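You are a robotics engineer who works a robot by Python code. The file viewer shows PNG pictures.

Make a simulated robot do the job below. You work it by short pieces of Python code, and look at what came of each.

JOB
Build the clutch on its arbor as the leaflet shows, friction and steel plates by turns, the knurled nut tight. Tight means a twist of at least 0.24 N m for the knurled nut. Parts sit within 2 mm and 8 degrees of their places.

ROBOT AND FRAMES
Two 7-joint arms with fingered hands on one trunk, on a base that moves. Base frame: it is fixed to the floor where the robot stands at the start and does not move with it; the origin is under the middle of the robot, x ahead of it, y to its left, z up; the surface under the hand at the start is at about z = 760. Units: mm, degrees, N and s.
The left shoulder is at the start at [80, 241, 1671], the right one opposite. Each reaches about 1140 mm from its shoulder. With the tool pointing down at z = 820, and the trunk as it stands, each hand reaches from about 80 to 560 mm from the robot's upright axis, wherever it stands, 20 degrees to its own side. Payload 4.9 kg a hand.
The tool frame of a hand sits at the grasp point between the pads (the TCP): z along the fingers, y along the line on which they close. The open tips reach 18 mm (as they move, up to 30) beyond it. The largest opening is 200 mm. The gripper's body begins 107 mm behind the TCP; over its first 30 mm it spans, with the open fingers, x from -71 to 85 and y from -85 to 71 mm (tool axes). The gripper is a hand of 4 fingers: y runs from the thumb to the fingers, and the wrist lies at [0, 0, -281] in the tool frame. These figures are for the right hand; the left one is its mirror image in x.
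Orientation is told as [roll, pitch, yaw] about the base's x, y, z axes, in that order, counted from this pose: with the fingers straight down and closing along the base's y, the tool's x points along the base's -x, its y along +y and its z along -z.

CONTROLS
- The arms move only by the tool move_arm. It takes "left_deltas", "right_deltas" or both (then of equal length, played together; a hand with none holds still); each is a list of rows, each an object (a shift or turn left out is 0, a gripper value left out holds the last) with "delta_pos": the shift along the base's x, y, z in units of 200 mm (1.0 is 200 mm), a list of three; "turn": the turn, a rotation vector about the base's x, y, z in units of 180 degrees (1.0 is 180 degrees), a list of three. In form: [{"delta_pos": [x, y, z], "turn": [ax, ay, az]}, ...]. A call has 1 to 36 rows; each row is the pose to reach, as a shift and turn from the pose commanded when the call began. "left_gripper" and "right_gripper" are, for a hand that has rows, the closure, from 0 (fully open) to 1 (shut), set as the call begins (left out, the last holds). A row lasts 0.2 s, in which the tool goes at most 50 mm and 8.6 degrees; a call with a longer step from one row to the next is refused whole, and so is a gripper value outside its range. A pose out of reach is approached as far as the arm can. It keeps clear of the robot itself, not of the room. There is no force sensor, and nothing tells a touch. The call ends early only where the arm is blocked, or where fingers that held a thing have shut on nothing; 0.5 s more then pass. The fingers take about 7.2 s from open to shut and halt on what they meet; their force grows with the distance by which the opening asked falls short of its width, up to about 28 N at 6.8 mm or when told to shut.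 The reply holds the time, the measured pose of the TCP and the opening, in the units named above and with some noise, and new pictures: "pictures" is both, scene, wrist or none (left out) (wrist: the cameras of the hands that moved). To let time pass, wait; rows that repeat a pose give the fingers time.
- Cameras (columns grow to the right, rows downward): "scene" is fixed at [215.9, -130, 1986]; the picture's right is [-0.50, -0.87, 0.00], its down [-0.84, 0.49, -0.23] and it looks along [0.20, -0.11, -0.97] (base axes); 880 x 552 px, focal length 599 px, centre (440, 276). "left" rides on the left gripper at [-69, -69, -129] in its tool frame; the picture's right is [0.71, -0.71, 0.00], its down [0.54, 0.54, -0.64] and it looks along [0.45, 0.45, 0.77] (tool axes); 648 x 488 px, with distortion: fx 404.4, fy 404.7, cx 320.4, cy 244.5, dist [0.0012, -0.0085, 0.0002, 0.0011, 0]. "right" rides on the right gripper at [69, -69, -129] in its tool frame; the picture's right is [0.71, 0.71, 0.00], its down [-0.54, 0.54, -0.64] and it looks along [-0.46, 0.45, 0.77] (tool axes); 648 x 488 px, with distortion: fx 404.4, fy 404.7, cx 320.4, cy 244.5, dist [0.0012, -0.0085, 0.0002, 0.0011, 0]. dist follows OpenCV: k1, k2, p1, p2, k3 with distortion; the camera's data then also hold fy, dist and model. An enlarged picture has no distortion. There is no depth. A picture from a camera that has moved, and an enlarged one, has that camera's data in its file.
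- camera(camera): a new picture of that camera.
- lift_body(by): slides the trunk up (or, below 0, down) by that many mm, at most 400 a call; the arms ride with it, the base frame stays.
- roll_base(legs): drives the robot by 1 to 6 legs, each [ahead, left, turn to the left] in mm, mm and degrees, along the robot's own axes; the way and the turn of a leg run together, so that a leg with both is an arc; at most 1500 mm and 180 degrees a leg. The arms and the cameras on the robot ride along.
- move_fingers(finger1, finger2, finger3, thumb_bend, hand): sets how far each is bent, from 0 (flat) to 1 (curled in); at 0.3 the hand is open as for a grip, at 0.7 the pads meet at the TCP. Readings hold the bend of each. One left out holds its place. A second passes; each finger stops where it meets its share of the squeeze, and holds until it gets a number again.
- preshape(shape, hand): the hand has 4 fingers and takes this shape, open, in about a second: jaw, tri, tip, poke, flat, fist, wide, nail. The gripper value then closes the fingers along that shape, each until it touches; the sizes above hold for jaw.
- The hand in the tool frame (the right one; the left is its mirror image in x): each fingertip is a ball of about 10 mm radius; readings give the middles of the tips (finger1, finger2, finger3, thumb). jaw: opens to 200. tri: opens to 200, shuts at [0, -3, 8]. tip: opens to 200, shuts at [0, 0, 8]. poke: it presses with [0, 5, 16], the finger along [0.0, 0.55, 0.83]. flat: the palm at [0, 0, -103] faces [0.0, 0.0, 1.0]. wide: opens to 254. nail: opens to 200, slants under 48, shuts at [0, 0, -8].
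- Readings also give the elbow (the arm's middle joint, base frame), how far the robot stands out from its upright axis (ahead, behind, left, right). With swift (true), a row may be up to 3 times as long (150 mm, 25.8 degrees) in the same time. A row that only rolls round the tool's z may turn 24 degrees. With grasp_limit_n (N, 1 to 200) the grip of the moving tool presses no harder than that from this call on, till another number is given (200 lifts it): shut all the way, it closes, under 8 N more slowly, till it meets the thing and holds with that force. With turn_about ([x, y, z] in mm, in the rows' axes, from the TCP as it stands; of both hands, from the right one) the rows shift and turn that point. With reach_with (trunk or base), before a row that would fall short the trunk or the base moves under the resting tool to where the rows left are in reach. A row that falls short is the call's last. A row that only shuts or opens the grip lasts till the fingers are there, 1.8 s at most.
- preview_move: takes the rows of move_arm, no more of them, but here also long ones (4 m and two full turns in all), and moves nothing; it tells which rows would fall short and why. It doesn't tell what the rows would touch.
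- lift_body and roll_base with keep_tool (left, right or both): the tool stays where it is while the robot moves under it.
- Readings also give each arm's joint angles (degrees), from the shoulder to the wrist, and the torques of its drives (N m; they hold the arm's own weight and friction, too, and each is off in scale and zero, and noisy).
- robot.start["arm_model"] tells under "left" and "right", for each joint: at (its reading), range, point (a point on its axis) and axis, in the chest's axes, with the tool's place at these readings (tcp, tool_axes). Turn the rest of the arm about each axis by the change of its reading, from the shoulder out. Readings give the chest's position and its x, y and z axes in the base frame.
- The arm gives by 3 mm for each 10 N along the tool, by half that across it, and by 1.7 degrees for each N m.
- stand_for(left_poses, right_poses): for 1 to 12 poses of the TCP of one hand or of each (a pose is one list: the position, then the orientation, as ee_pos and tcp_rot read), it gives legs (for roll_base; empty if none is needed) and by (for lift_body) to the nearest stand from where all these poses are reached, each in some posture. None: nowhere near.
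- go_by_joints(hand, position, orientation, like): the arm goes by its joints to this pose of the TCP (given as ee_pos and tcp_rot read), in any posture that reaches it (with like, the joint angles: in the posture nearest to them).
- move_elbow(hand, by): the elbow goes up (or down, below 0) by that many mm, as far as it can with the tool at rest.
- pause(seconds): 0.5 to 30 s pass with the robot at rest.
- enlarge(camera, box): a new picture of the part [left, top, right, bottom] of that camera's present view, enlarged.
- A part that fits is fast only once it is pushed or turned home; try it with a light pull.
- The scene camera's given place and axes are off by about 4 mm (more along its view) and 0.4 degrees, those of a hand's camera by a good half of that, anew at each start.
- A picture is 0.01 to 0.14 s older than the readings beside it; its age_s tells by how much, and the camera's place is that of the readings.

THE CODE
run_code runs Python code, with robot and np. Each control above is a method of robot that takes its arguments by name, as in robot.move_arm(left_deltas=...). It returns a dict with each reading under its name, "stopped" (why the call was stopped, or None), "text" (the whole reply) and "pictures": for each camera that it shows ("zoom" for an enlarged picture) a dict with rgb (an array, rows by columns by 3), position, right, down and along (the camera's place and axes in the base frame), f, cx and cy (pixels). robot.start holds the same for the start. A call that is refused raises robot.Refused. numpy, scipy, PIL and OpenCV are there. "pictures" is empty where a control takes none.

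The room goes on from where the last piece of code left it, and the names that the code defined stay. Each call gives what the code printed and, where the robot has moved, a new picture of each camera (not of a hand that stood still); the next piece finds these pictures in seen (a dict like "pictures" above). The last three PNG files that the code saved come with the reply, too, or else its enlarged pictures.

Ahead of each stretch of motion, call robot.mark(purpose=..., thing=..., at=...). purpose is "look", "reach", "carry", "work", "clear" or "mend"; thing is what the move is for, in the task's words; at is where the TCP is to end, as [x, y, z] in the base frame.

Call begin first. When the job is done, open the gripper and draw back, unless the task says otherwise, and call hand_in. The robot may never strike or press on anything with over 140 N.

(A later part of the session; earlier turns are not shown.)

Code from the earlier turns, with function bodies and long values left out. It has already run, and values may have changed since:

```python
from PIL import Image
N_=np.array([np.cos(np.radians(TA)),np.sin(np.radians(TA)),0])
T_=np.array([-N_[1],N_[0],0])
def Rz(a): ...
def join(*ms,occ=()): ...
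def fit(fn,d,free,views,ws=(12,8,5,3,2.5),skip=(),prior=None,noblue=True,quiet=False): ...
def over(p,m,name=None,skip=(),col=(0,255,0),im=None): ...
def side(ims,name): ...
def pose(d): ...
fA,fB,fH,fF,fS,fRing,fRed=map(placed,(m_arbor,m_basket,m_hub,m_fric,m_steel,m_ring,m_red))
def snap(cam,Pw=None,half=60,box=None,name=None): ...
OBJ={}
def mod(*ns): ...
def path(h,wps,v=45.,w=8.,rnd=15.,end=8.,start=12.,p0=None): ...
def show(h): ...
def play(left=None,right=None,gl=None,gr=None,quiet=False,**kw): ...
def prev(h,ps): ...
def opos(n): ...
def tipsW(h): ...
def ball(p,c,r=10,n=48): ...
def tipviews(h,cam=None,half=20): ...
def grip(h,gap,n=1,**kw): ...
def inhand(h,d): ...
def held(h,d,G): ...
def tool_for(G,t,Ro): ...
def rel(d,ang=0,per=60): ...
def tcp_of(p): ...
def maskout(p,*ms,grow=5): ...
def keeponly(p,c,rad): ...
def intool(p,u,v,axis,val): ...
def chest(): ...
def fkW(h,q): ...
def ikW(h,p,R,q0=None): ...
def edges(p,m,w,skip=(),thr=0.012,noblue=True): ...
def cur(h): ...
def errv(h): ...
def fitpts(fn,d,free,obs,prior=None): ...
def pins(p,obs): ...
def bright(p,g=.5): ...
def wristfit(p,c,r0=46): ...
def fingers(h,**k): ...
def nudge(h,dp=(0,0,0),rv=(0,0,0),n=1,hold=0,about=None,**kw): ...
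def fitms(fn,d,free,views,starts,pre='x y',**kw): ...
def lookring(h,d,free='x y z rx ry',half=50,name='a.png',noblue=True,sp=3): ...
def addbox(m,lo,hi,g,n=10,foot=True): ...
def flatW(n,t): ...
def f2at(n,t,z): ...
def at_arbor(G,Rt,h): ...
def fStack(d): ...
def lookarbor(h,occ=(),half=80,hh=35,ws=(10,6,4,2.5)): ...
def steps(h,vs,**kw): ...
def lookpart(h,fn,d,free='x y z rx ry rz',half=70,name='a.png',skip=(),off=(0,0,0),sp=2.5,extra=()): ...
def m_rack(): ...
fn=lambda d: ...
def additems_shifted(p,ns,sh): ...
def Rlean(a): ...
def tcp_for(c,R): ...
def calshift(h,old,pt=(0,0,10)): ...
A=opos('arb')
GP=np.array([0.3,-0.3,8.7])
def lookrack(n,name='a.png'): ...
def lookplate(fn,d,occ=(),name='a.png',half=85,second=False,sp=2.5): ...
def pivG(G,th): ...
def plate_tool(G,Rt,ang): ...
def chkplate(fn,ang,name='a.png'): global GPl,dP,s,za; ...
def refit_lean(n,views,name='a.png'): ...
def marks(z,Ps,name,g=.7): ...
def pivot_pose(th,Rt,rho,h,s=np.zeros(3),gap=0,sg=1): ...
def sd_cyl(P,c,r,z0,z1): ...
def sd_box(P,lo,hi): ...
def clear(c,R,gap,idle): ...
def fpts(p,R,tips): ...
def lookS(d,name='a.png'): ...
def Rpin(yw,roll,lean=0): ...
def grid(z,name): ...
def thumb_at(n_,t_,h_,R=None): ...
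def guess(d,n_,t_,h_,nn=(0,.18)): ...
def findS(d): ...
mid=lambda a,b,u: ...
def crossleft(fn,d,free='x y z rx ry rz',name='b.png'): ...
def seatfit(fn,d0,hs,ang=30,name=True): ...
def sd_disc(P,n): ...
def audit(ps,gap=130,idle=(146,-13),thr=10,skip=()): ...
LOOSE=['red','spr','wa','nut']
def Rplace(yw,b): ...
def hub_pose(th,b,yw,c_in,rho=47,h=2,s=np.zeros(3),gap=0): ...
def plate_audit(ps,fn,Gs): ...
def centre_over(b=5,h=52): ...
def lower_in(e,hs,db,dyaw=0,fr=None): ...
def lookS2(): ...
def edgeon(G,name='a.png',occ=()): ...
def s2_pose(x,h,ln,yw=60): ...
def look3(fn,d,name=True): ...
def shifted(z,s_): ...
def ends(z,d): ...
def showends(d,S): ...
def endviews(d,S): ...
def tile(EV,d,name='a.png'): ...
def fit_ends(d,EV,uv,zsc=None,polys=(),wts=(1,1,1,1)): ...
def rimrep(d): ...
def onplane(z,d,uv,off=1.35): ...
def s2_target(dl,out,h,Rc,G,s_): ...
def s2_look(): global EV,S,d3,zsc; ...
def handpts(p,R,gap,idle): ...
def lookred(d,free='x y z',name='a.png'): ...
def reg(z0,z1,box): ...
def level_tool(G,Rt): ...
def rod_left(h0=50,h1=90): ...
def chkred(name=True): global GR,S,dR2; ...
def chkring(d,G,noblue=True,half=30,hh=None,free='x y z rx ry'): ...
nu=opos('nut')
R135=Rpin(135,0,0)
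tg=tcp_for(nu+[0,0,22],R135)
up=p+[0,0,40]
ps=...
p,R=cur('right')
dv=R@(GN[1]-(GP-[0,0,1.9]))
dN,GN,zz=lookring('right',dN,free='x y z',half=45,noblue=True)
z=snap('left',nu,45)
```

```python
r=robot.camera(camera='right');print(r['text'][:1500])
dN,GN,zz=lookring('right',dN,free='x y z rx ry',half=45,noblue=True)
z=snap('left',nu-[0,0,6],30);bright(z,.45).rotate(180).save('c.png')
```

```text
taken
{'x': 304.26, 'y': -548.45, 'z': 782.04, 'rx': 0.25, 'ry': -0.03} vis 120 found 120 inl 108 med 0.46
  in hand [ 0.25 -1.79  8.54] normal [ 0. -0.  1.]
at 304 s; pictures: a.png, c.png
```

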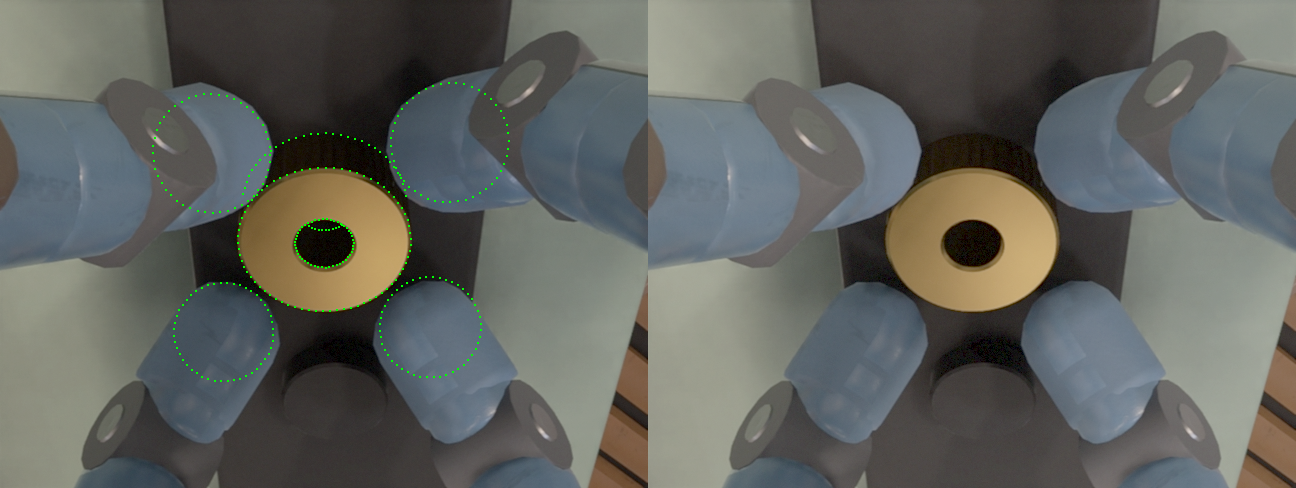

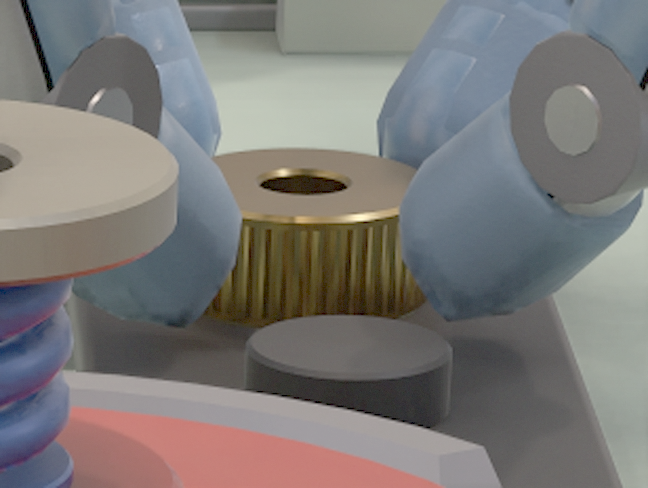

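```python
p,R=cur('right')
dv=R@np.array([0,-1.4,1.1]);print(dv)
r=steps('right',[dv])
dN,GN,zz=lookring('right',dN,free='x y z',half=45,noblue=True,name=None)
if np.linalg.norm(GN[1][:2]-GP[:2])<1.6 and 6.3<GN[1][2]<8.2:
    r=grip('right',20,n=2,grasp_limit_n=14)
    dN,GN,zz=lookring('right',dN,free='x y z rx ry',half=45,noblue=True)
z=snap('left',nu-[0,0,6],30);bright(z,.45).rotate(180).save('c.png')
```

```text
[ 0.56 -1.28 -1.1 ]
TEXT ["right joints allow a turn about the tool's z of: [340.0, -70.0]"]
right t 304.3 pos [304.7, -548.3, 787.7] rot [0.1, 0.1, 23.7] gap 35.3 bend [0.63, 0.63, 0.63, 0.63] 
   tips [[27.6, -0.5, 7.8], [0.7, 27.5, 8.8], [-28.1, -0.1, 7.4], [-0.2, -28.6, 8.6]] 
   q [75.2, 71.4, -130.3, 96.8, 61.8, -55.2, -106.3] tau [-0.63, 35.99, 9.9, 5.79, -0.38, 0.22, 0.02] elbow [ 177. -526. 1324.] chest [106.4, 102.1, 1491.4]
{'x': 304.92, 'y': -549.99, 'z': 782.86} vis 120 found 120 inl 111 med 0.43
  in hand [ 0.05 -1.    6.94] normal [ 0. -0.  1.]
TEXT ["right joints allow a turn about the tool's z of: [340.0, -70.0]"]
right t 305.5 pos [304.5, -548.6, 787.6] rot [0.1, 0.1, 23.7] gap 27.6 bend [0.65, 0.65, 0.65, 0.65] 
   tips [[23.2, 0.5, 6.7], [0.0, 23.0, 7.7], [-21.8, -0.1, 7.1], [-0.2, -22.5, 7.5]] 
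   q [75.2, 71.4, -130.3, 96.8, 61.8, -55.2, -106.3] tau [-0.05, 36.8, 9.81, 6.09, -0.35, 0.19, -0.01] elbow [ 176. -526. 1325.] chest [106.4, 102.1, 1491.4]
{'x': 305.17, 'y': -547.3, 'z': 781.06, 'rx': 2.53, 'ry': -0.72} vis 85 found 83 inl 72 med 0.39
  in hand [-1.49  1.47  8.6 ] normal [ 0.   -0.05  1.  ]
at 306 s; pictures: scene, right, a.png, c.png
```

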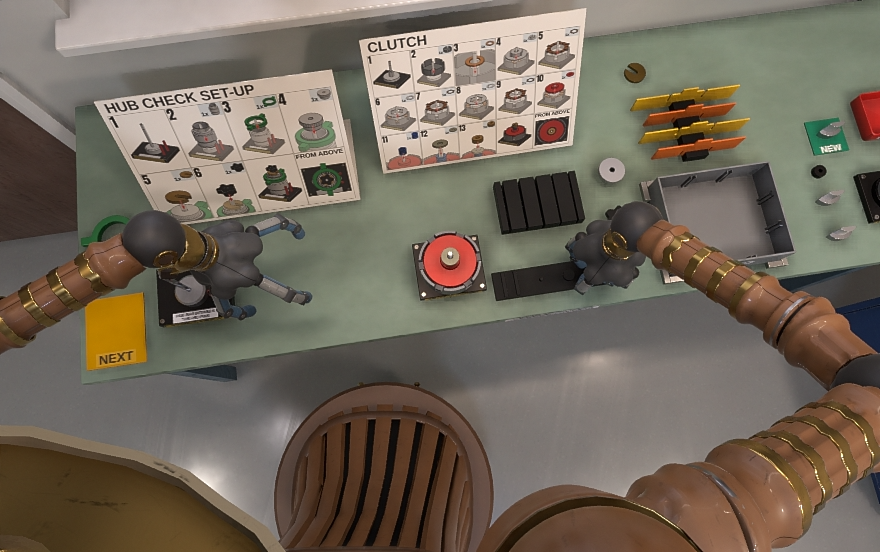

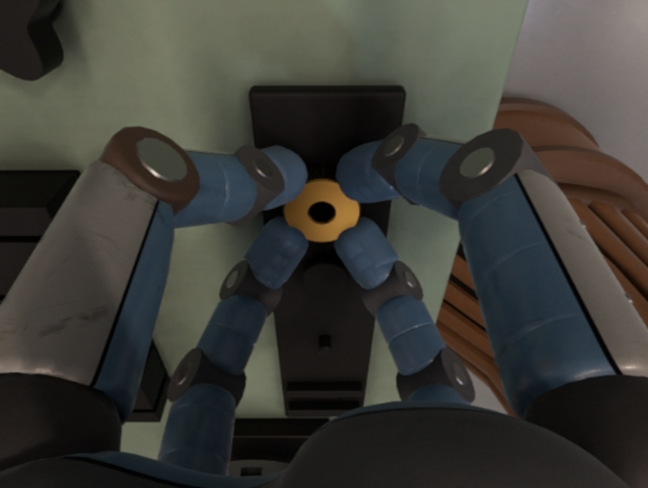

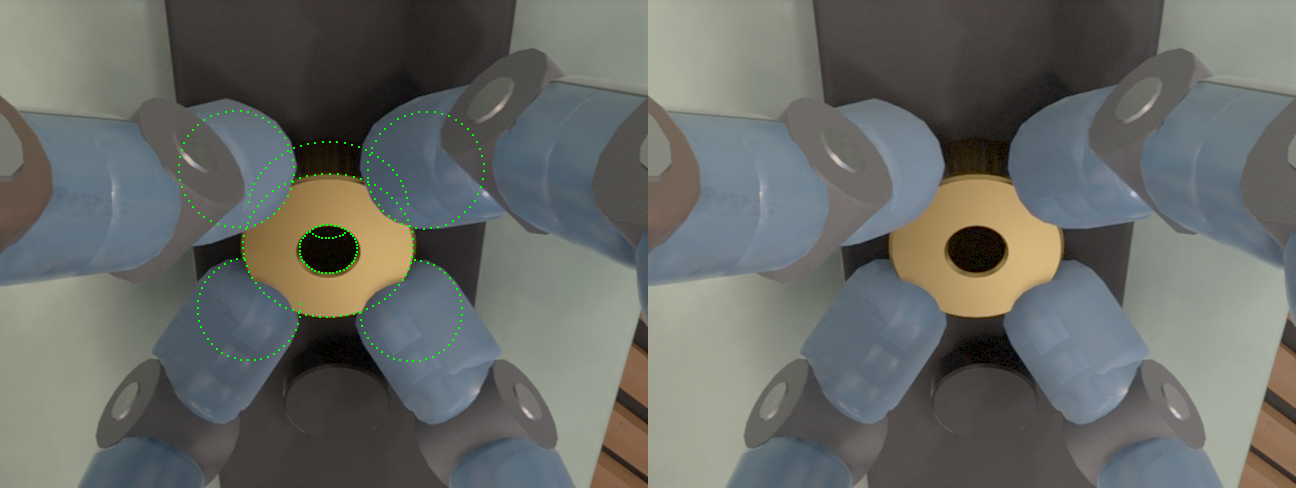

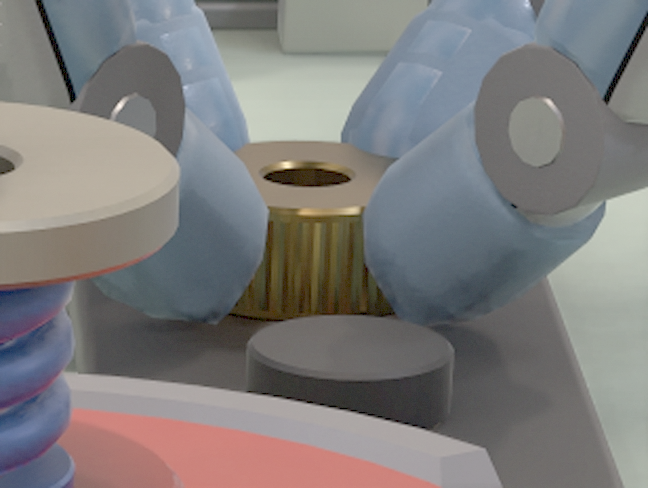

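```python
LOOSE.remove('nut')
OBJ['wa']['d']={**OBJ['wa']['d'],'x':A[0],'y':A[1],'z':A[2]+72.6,'h':4.2}
p,R=cur('right')
R215=Rpin(215,0,0)
g=np.array([0,0,6.0])
tg=A+[0,0,90.7+12.5+3.5]-R215@g
ps=path('right',[(p+[0,0,14],R,10),(p+[0,0,45],Rpin(143,0,0),30),(np.r_[p[:2]*.45+tg[:2]*.55,tg[2]+10],Rpin(182,0,0)),(tg+[0,0,12],Rpin(212,0,0)),(tg,R215)],rnd=20,start=8,w=8.4)
audit(ps,gap=28,idle=None,thr=10)
rr=prev('right',ps)
st=[(tg,Rz(-24*k)@R215) for k in range(1,16)]
rr=prev('right',ps+st)
```

```text
0 [ 483.47 -401.16  789.98] {'th tray': 9.9, '-x tray': 10.0}
1 [ 483.51 -401.1   805.41] {}
2 [ 484.38 -396.58  825.21] {}
3 [ 489.61 -367.86  842.23] {}
4 [ 495.83 -333.62  858.95] {}
5 [ 502.04 -299.38  875.68] {}
6 [ 508.25 -265.12  892.4 ] {}
7 [ 514.58 -230.19  904.14] {}
8 [ 521.15 -193.86  904.99] {}
9 [ 526.99 -161.51  905.49] {}
10 [ 531.66 -135.6   905.87] {}
11 [ 534.89 -117.68  904.7 ] {}
12 [ 536.08 -111.08  898.88] {}
13 [ 536.37 -109.48  894.28] {}
preview 14 every row is in reach
right fingertips at the last pose, as now bent (base frame): [[464.0, -318.0, 895.0], [437.0, -301.0, 894.0], [454.0, -274.0, 895.0], [480.0, -291.0, 894.0]]
preview 29 right hand would fall short: row 25, 26, 27 (row 25: joint 3, 7 at its end (1 is at the shoulder); short by 2.0 mm and 48.0 degrees; another posture of the arm reaches the last pose; with reach_with the robot looks for a place from which the rows are in reach)
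right fingertips at the last pose, as now bent (base frame): [[464.0, -318.0, 895.0], [437.0, -301.0, 894.0], [454.0, -274.0, 895.0], [480.0, -291.0, 894.0]]
at 306 s; pictures: scene
```

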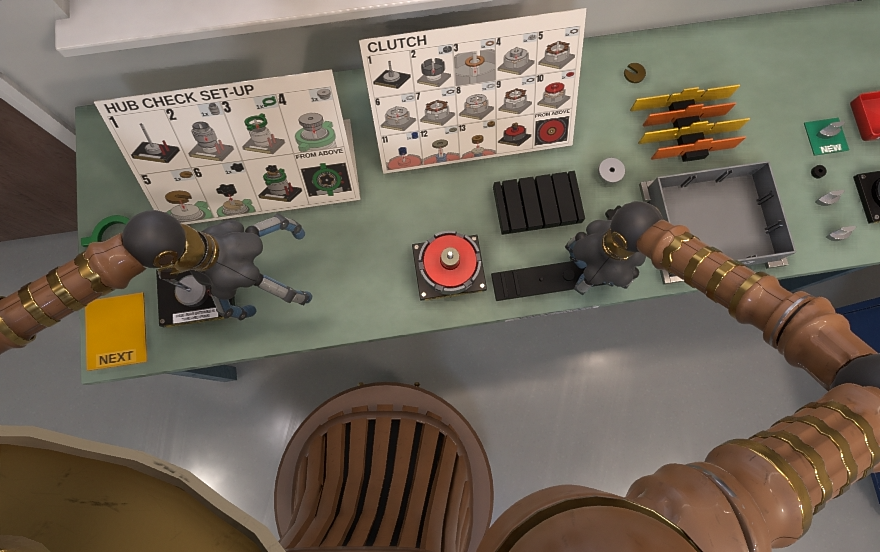

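```python
robot.mark(purpose='carry',thing='knurled nut',at=(tg-[0,0,5]).tolist())
dN={**dN,'rx':0,'ry':0};dN['x'],dN['y'],dN['z']=p+R@g;GN=inhand('right',dN)
r=play(right=ps)
dN,GN,zr,zl=chkring(dN,GN,noblue=True,free='x y z')
rr=robot.preview_move(right_deltas=[dict(delta_pos=[0,0,0],turn=[0,0,-24*k/180]) for k in range(1,16)]);print(rr['text'])
```

```text
TEXT ["right joints allow a turn about the tool's z of: [360.0, -40.0]"]
right t 308.8 pos [458.8, -295.8, 902.4] rot [-0.1, -0.2, 103.6] gap 27.6 bend [0.65, 0.65, 0.65, 0.65] 
   tips [[23.2, 0.5, 6.7], [0.0, 23.0, 7.7], [-21.8, -0.1, 7.1], [-0.2, -22.5, 7.5]] 
   q [43.2, 81.1, -127.4, 115.7, 62.8, -61.5, -141.1] tau [0.25, 35.61, 10.31, 6.79, -0.25, 0.21, 0.04] elbow [ 397. -438. 1396.] chest [107.6, 101.7, 1490.2]
   rows 14 miss [ 0.29  0.87 -0.96] [ 0.19 -0.1  -0.07]
{'x': 459.55, 'y': -296.1, 'z': 896.25} vis 89 found 81 inl 72 med 0.21
in hand [-0.05  0.09  5.77]
{'x': -0.53, 'y': 0.55, 'z': -0.53} vis 197 found 157 inl 117 med 0.53
{'x': -1.29, 'y': 0.64, 'z': -0.11} vis 175 found 150 inl 132 med 0.19
right only [  0.54   0.61 106.5 ] tilt [-0.14 -0.36]
every row is in reach
right fingertips at the last pose, as now bent (base frame): [[464.0, -318.0, 895.0], [437.0, -301.0, 894.0], [454.0, -274.0, 895.0], [480.0, -291.0, 894.0]]
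at 309 s; pictures: scene, right, a.png, b.png
```

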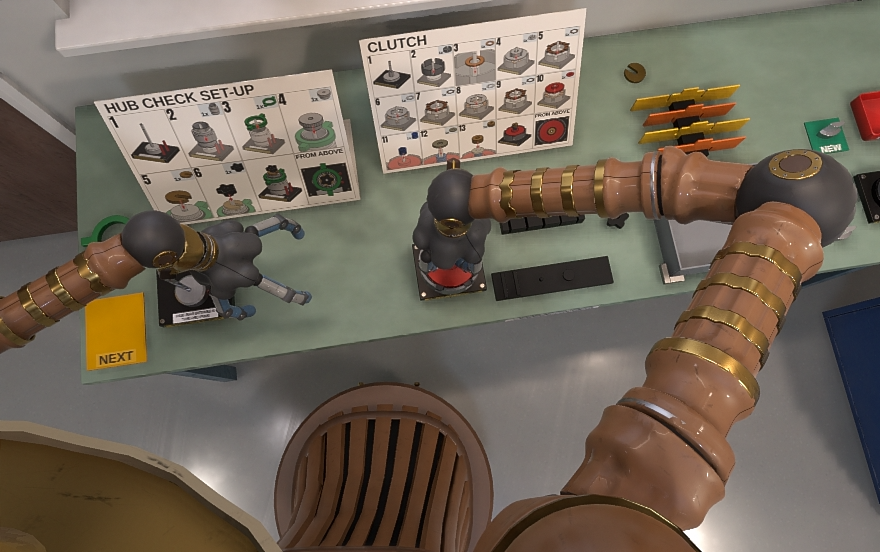

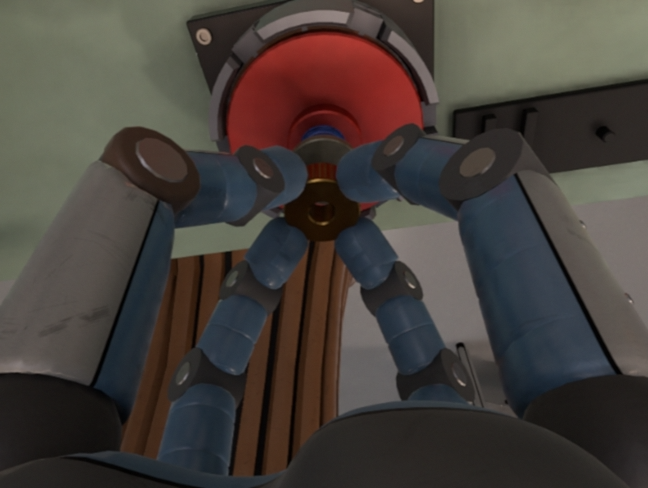

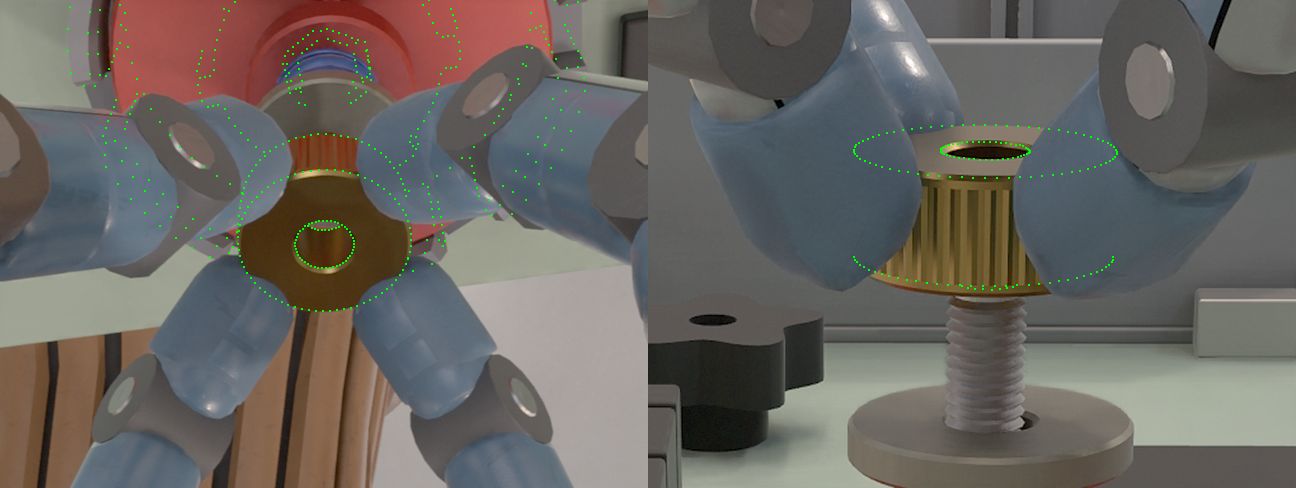

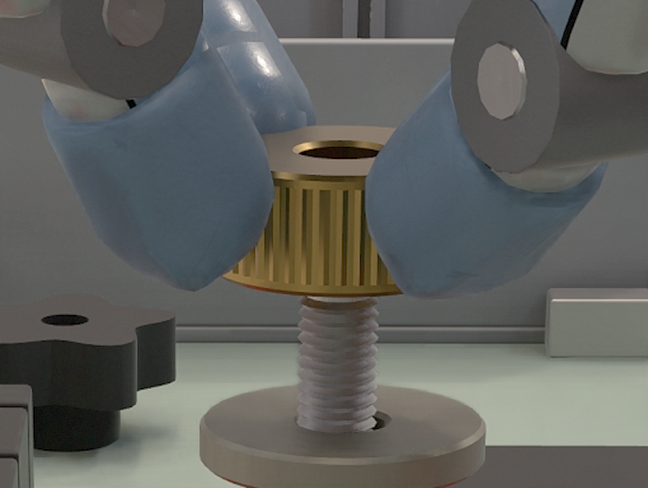

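```python
dN['h']=13.2
c=-0.5*T_
r=steps('right',[c+[0,0,-2],c+[0,0,-3.5]])
dN,GN,zr,zl=chkring(dN,GN,noblue=True,free='x y z')
z=snap('right',pose(dN)[1],18);bright(z,.5).save('c.png')
```

```text
TEXT ["right joints allow a turn about the tool's z of: [360.0, -40.0]"]
right t 310.3 pos [458.4, -297.5, 899.2] rot [-0.1, -0.2, 103.5] gap 27.6 bend [0.65, 0.65, 0.65, 0.65] 
   tips [[23.2, 0.5, 6.7], [0.0, 23.0, 7.7], [-21.8, -0.1, 7.1], [-0.2, -22.5, 7.5]] 
   q [43.4, 80.9, -127.7, 115.5, 62.5, -61.3, -141.1] tau [-0.79, 33.88, 9.49, 6.19, -0.42, 0.36, 0.0] elbow [ 394. -437. 1397.] chest [107.9, 101.9, 1490.2]
{'x': 458.99, 'y': -297.78, 'z': 894.61} vis 92 found 84 inl 72 med 0.35
in hand [ 0.1  -0.04  5.67]
{'x': 0.23, 'y': -0.24, 'z': 0.41} vis 199 found 157 inl 109 med 0.55
{'x': -1.2, 'y': 0.68, 'z': -0.1} vis 175 found 143 inl 125 med 0.21
right only [ -0.36  -0.69 103.93] tilt [-0.12 -0.44]
at 310 s; pictures: scene, a.png, b.png, c.png
```

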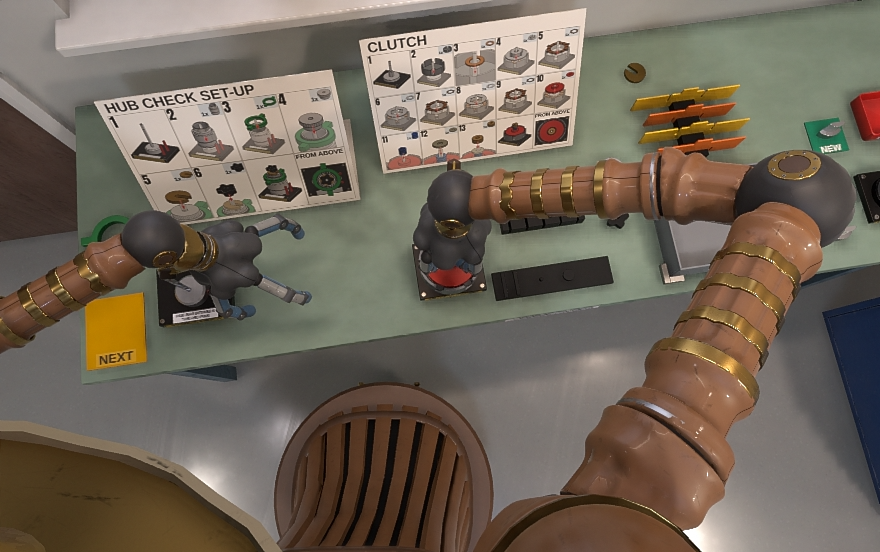

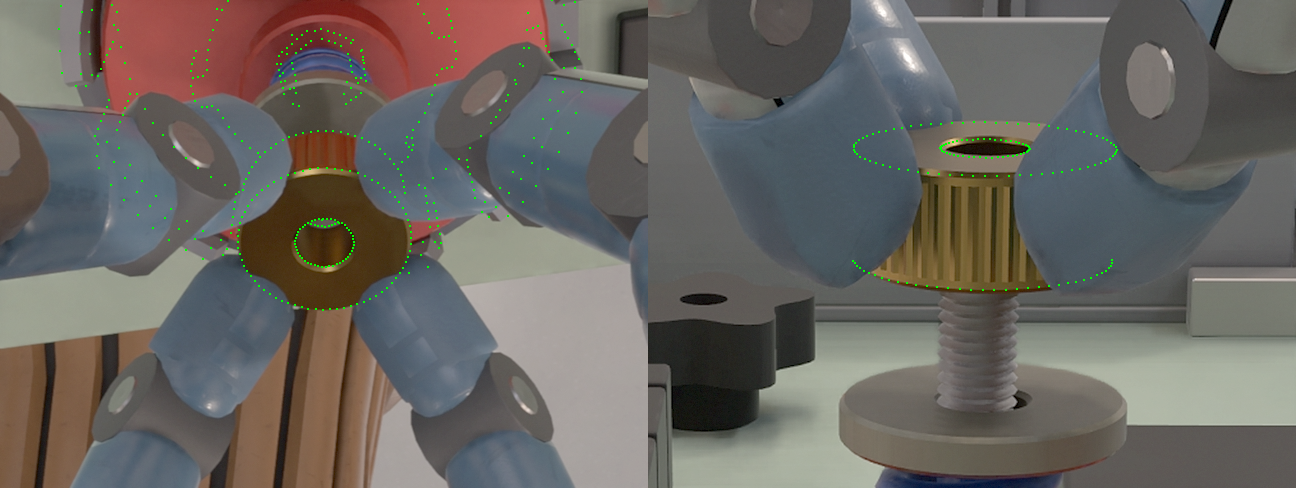

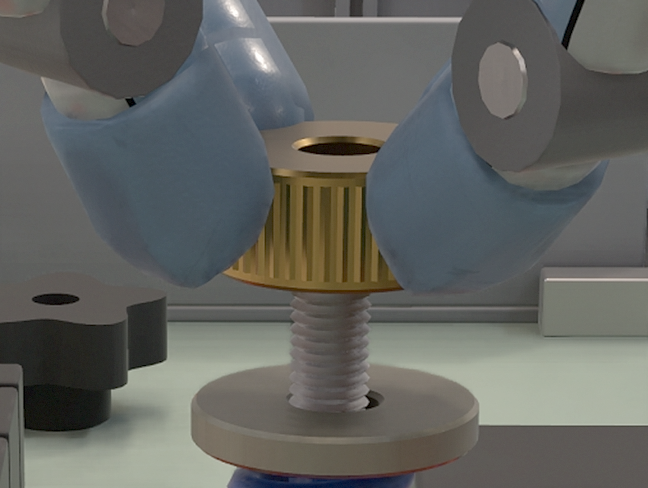

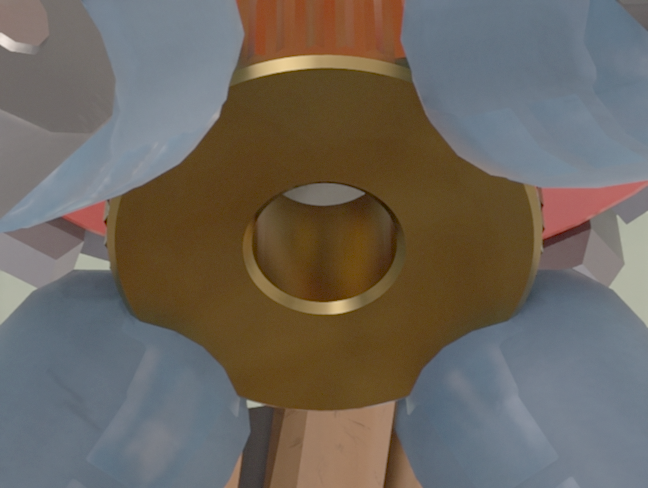

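```python
c=0.7*N_+0.5*T_
r=steps('right',[c,c+[0,0,-1.5],c+[0,0,-3]])
dN,GN,zr,zl=chkring(dN,GN,noblue=True,free='x y z')
z=snap('right',pose(dN)[1],18);bright(z,.5).save('c.png')
```

```text
TEXT ["right joints allow a turn about the tool's z of: [360.0, -40.0]"]
right t 311.2 pos [459.5, -295.1, 895.1] rot [-0.1, -0.2, 103.5] gap 27.6 bend [0.65, 0.65, 0.65, 0.65] 
   tips [[23.2, 0.5, 6.7], [0.0, 23.0, 7.7], [-21.8, -0.1, 7.1], [-0.2, -22.5, 7.5]] 
   q [43.2, 80.6, -127.8, 115.1, 62.4, -61.2, -141.2] tau [-0.78, 34.16, 10.2, 6.57, -0.4, 0.36, 0.04] elbow [ 397. -437. 1392.] chest [107.9, 101.8, 1490.2]
{'x': 459.22, 'y': -297.03, 'z': 890.97} vis 91 found 80 inl 65 med 0.31
in hand [ 0.28 -0.14  5.41]
{'x': -0.5, 'y': -0.06, 'z': -0.67} vis 193 found 148 inl 119 med 0.42
{'x': -1.2, 'y': 0.71, 'z': -0.1} vis 175 found 147 inl 129 med 0.25
right only [  0.33   0.18 101.36] tilt [-0.04 -0.3 ]
at 311 s; pictures: scene, right, a.png, b.png, c.png
```

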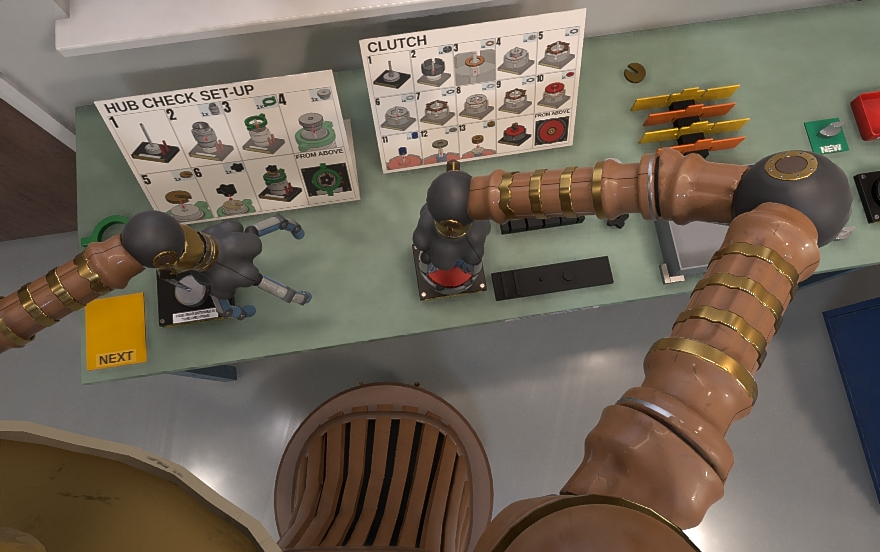

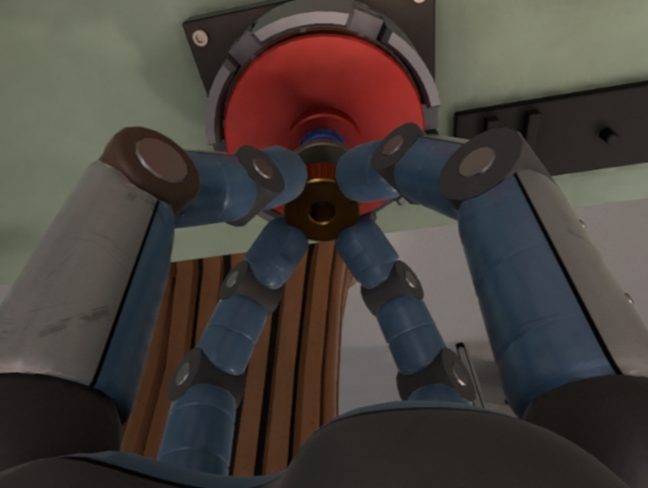

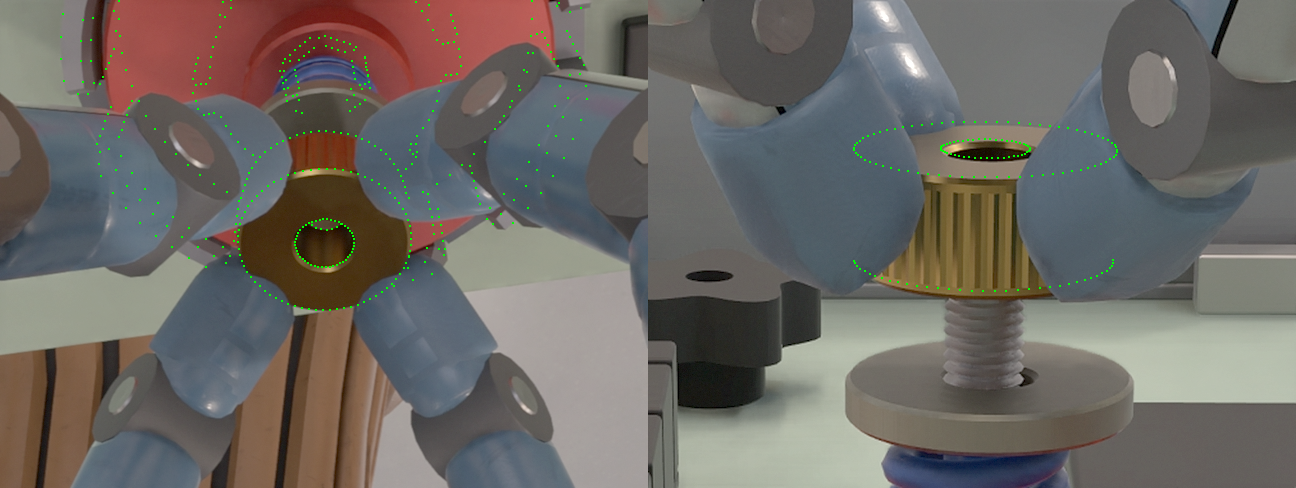

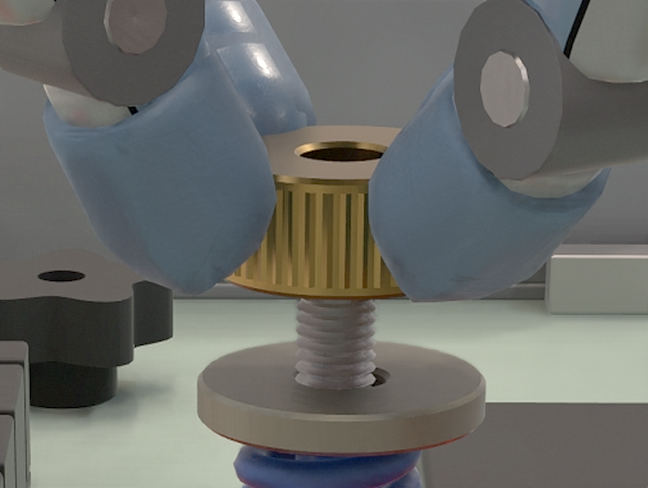

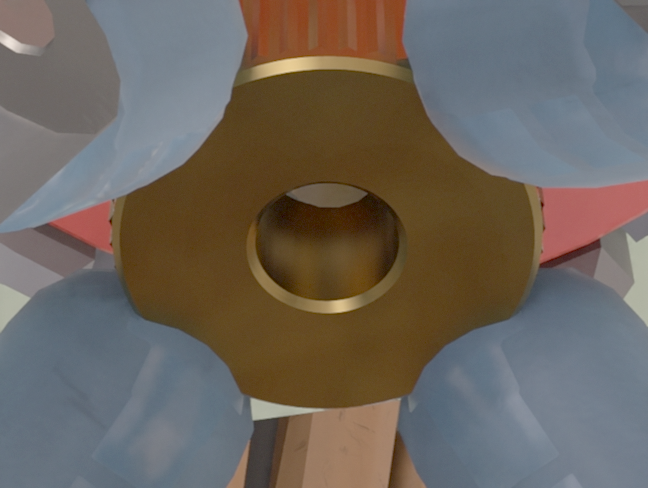

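```python
sL,_,_=lookarbor('left',occ=[mod('red')],half=62,hh=58)
def nutz(h0,name='b.png'):
    global zl
    s,_,_=lookarbor('left',occ=[mod('red')],half=62,hh=58)
    zl=shifted(snap('left',A+[0,0,76],36),s)
    d={**dN,'x':A[0],'y':A[1],'z':A[2]+h0,'rx':0,'ry':0,'R0':np.eye(3)}
    d=fitms(fRing,d,'z',[zl],[{},{'z':1},{'z':-1}],skip=('inb',),noblue=True)
    print('nut top',round(d['z']-A[2],2),' TCP',round(cur('right')[0][2]-A[2],1))
    if name: side([bright(zl,.6).rotate(180),over(zl,join(fRing(d),mod('wa')),im=bright(zl,.6)).rotate(180)],name)
    return d['z']-A[2]
h0=nutz(101,'a.png')
c=0.3*N_
r=steps('right',[c+[0,0,-1.5],c+[0,0,-3]])
h1=nutz(h0-2)
```

```text
{'x': -1.15, 'y': 0.81, 'z': -0.05} vis 174 found 146 inl 128 med 0.21
{'x': -1.21, 'y': 0.69, 'z': -0.11} vis 175 found 149 inl 129 med 0.25
{'z': 892.41} vis 91 found 85 inl 58 med 0.50
nut top 102.13  TCP 106.1
TEXT ["right joints allow a turn about the tool's z of: [360.0, -40.0]"]
right t 311.9 pos [459.7, -296.9, 892.0] rot [-0.1, -0.2, 103.5] gap 27.6 bend [0.65, 0.65, 0.65, 0.65] 
   tips [[23.2, 0.5, 6.7], [0.0, 23.0, 7.7], [-21.8, -0.1, 7.1], [-0.2, -22.5, 7.5]] 
   q [43.0, 80.3, -128.0, 114.7, 62.2, -61.1, -141.3] tau [-1.02, 34.3, 10.5, 7.11, -0.46, 0.59, 0.04] elbow [ 398. -434. 1392.] chest [107.8, 101.7, 1490.2]
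{'x': -1.11, 'y': 0.72, 'z': -0.17} vis 170 found 143 inl 125 med 0.19
{'z': 889.58} vis 96 found 86 inl 54 med 0.54
nut top 99.3  TCP 102.5
at 312 s; pictures: scene, right, a.png, b.png
```

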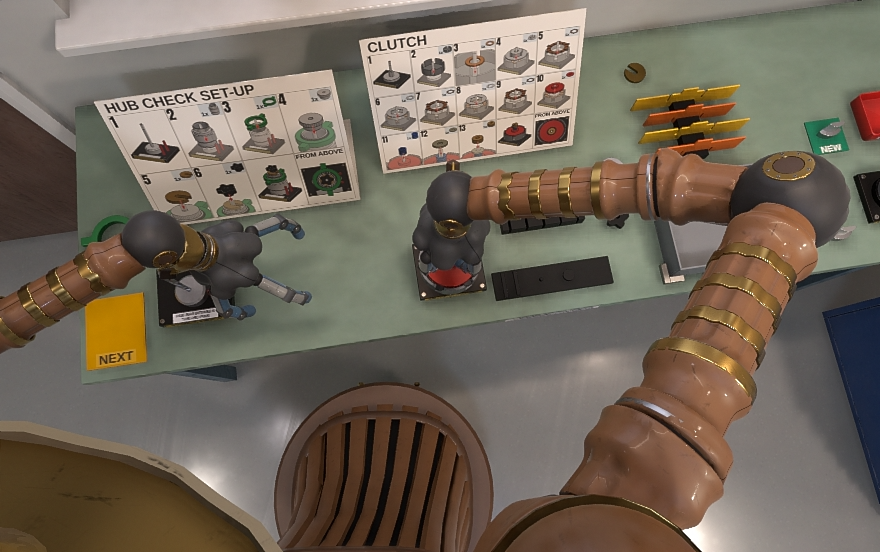

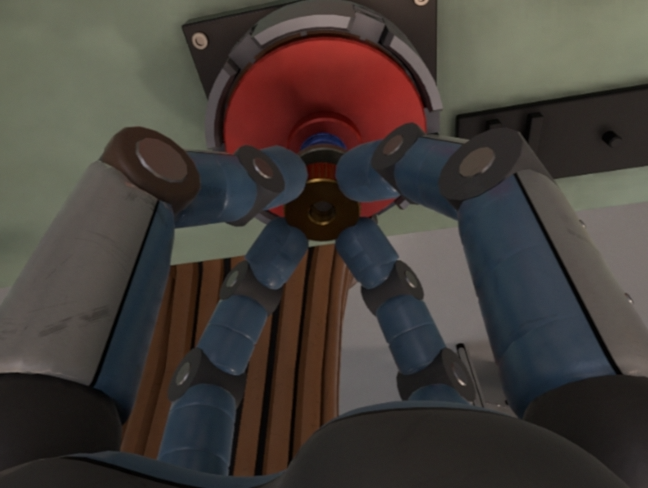

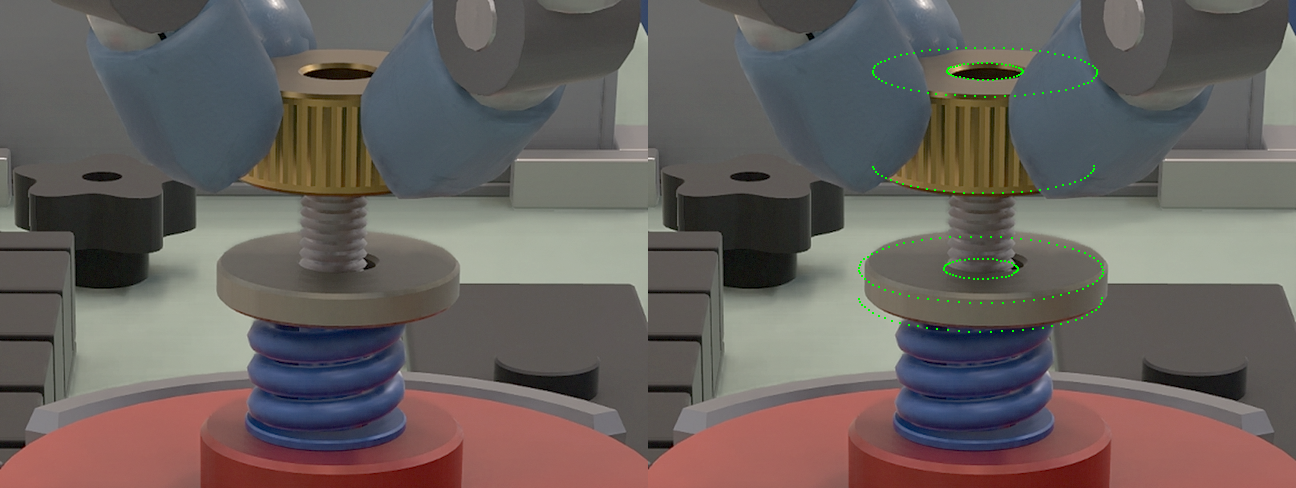

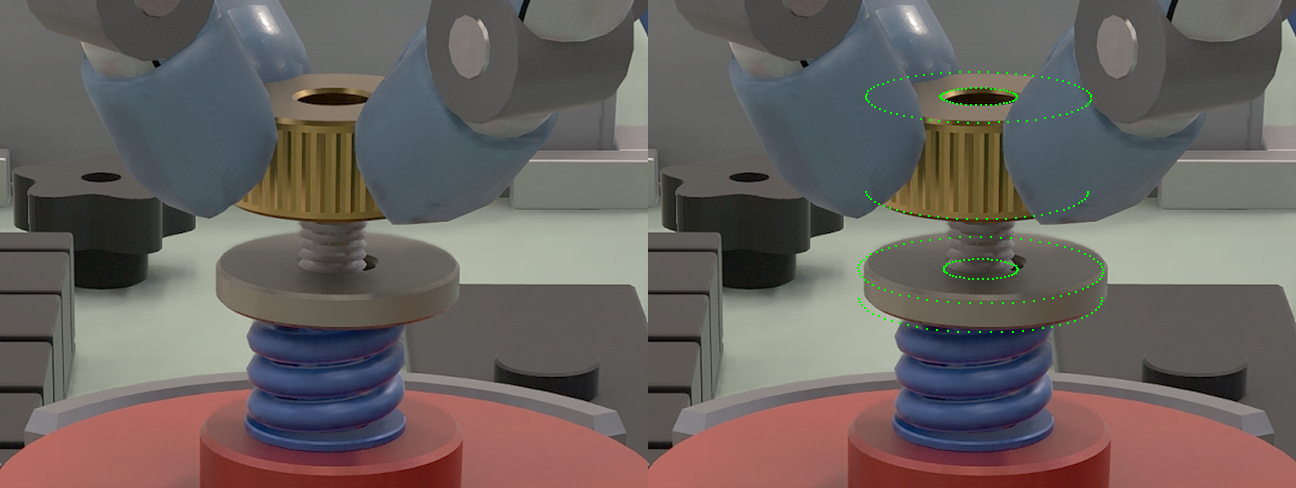

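```python
def nutz(h0,name='b.png'):
    global zl
    s,_,_=lookarbor('left',occ=[mod('red')],half=62,hh=58)
    zl=shifted(snap('left',A+[0,0,76],36),s)
    d={**dN,'x':A[0],'y':A[1],'z':A[2]+h0,'rx':0,'ry':0,'R0':np.eye(3)}
    ds=[fit(fRing,{**d,'z':d['z']+o},'z',[zl],ws=(8,5,3),skip=('inb',),noblue=True,quiet=True) for o in (-3,-2,-1,0,1,2,3)]
    d=max(ds,key=lambda d:d['_in'])
    print('nut top',round(d['z']-A[2],2),'inl',d['_in'],' TCP',round(cur('right')[0][2]-A[2],1))
    if name: side([bright(zl,.6).rotate(180),over(zl,join(fRing(d),mod('wa')),im=bright(zl,.6)).rotate(180)],name)
    return d['z']-A[2]
h1=nutz(97,'a.png')
r=steps('right',[[0,0,-2],[0,0,-4],[0,0,-5.5]])
h2=nutz(h1-3.5)
```

```text
{'x': -1.11, 'y': 0.71, 'z': -0.17} vis 170 found 143 inl 123 med 0.20
nut top 96.86 inl 49  TCP 102.5
TEXT ["right joints allow a turn about the tool's z of: [360.0, -40.0]"]
right t 312.8 pos [459.6, -295.3, 888.5] rot [-0.1, -0.1, 103.5] gap 27.5 bend [0.65, 0.65, 0.65, 0.65] 
   tips [[23.2, 0.5, 6.7], [0.0, 23.0, 7.7], [-21.8, -0.1, 7.1], [-0.2, -22.5, 7.5]] 
   q [43.0, 79.9, -128.2, 114.2, 61.9, -60.9, -141.3] tau [-0.56, 33.61, 9.48, 6.54, -0.3, 0.92, 0.0] elbow [ 398. -436. 1386.] chest [107.4, 101.9, 1490.3]
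{'x': -1.14, 'y': 0.73, 'z': -0.25} vis 174 found 141 inl 129 med 0.23
nut top 92.76 inl 54  TCP 98.5
at 313 s; pictures: scene, right, a.png, b.png
```

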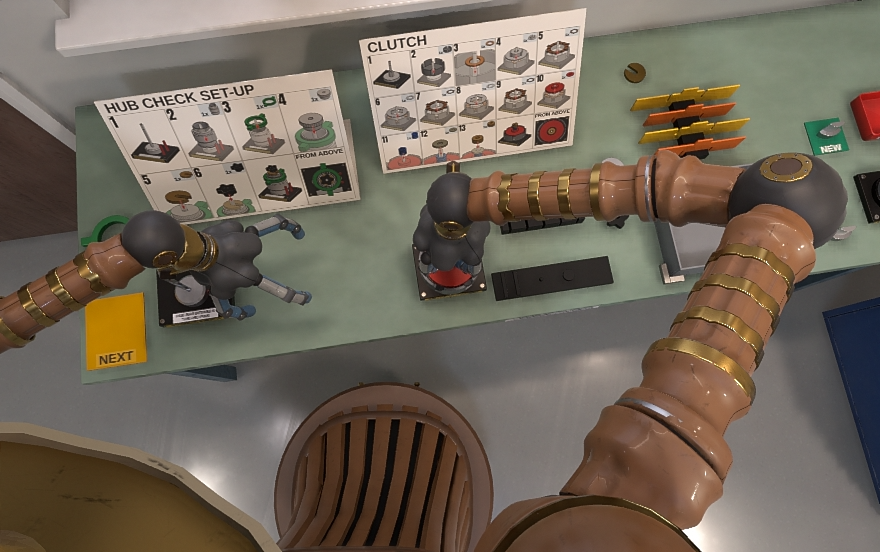

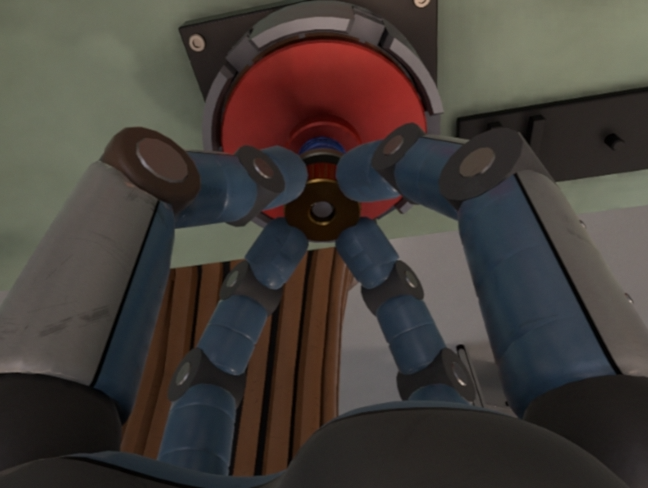

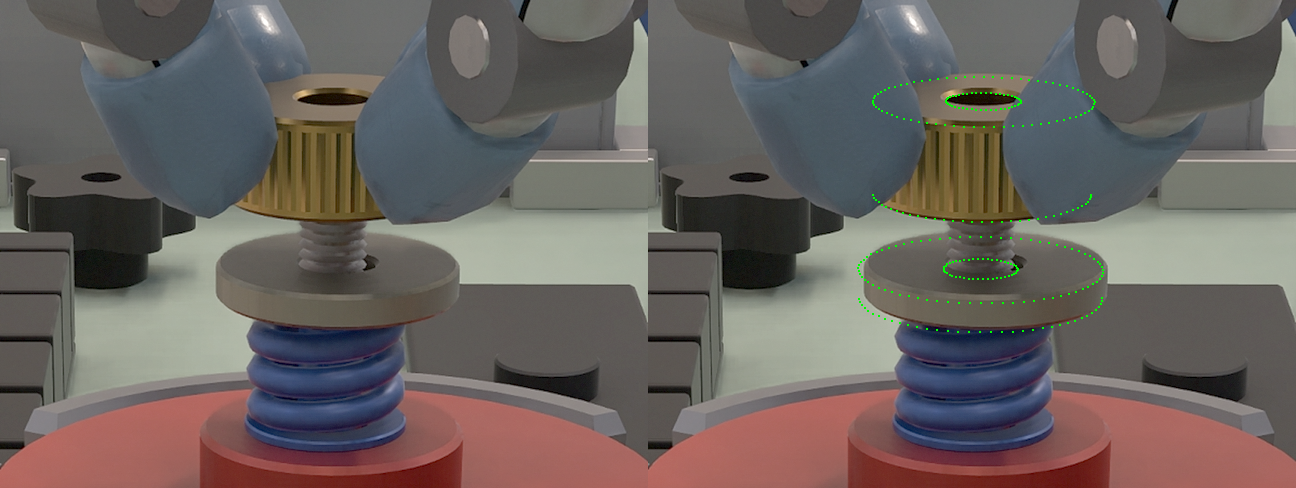

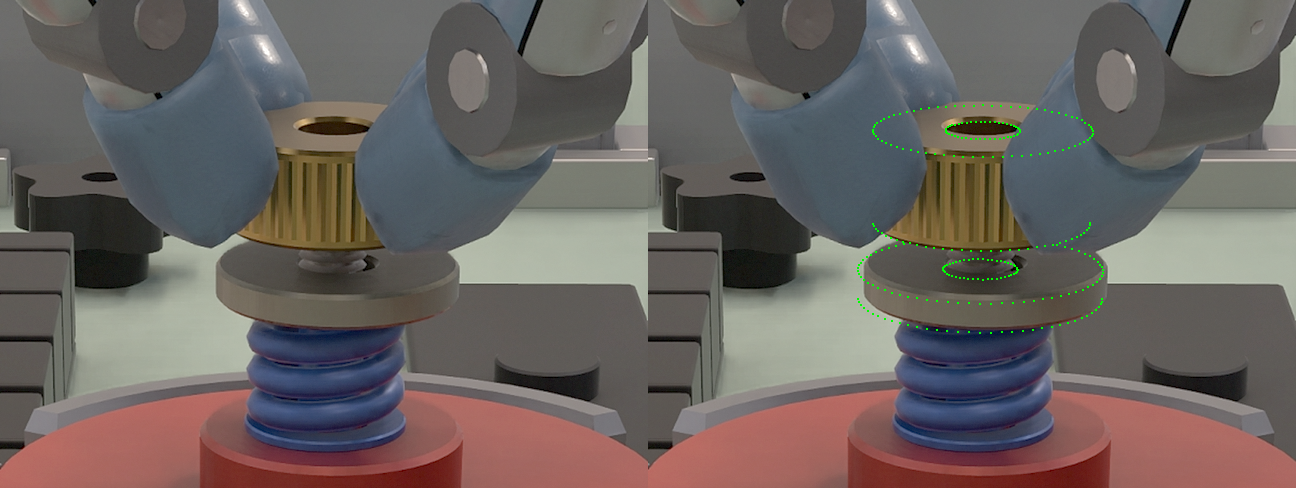

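```python
c=-0.3*N_
r=steps('right',[c+[0,0,-1.5],c+[0,0,-2.5]])
h3=nutz(h2-1.5)
```

```text
TEXT ["right joints allow a turn about the tool's z of: [360.0, -40.0]"]
right t 313.4 pos [459.6, -295.2, 888.0] rot [-0.2, -0.1, 103.6] gap 27.9 bend [0.65, 0.65, 0.66, 0.65] 
   tips [[23.2, 0.5, 6.7], [0.6, 22.8, 7.5], [-21.8, -0.1, 7.1], [-0.2, -22.5, 7.5]] 
   q [42.9, 79.9, -128.3, 114.2, 61.8, -60.8, -141.3] tau [-1.04, 28.65, 6.71, 6.09, -0.01, 0.97, 0.05] elbow [ 396. -434. 1388.] chest [107.2, 103.2, 1491.4]
{'x': -1.05, 'y': 0.81, 'z': -0.19} vis 173 found 139 inl 125 med 0.21
nut top 92.75 inl 54  TCP 97.9
at 313 s; pictures: scene, b.png
```

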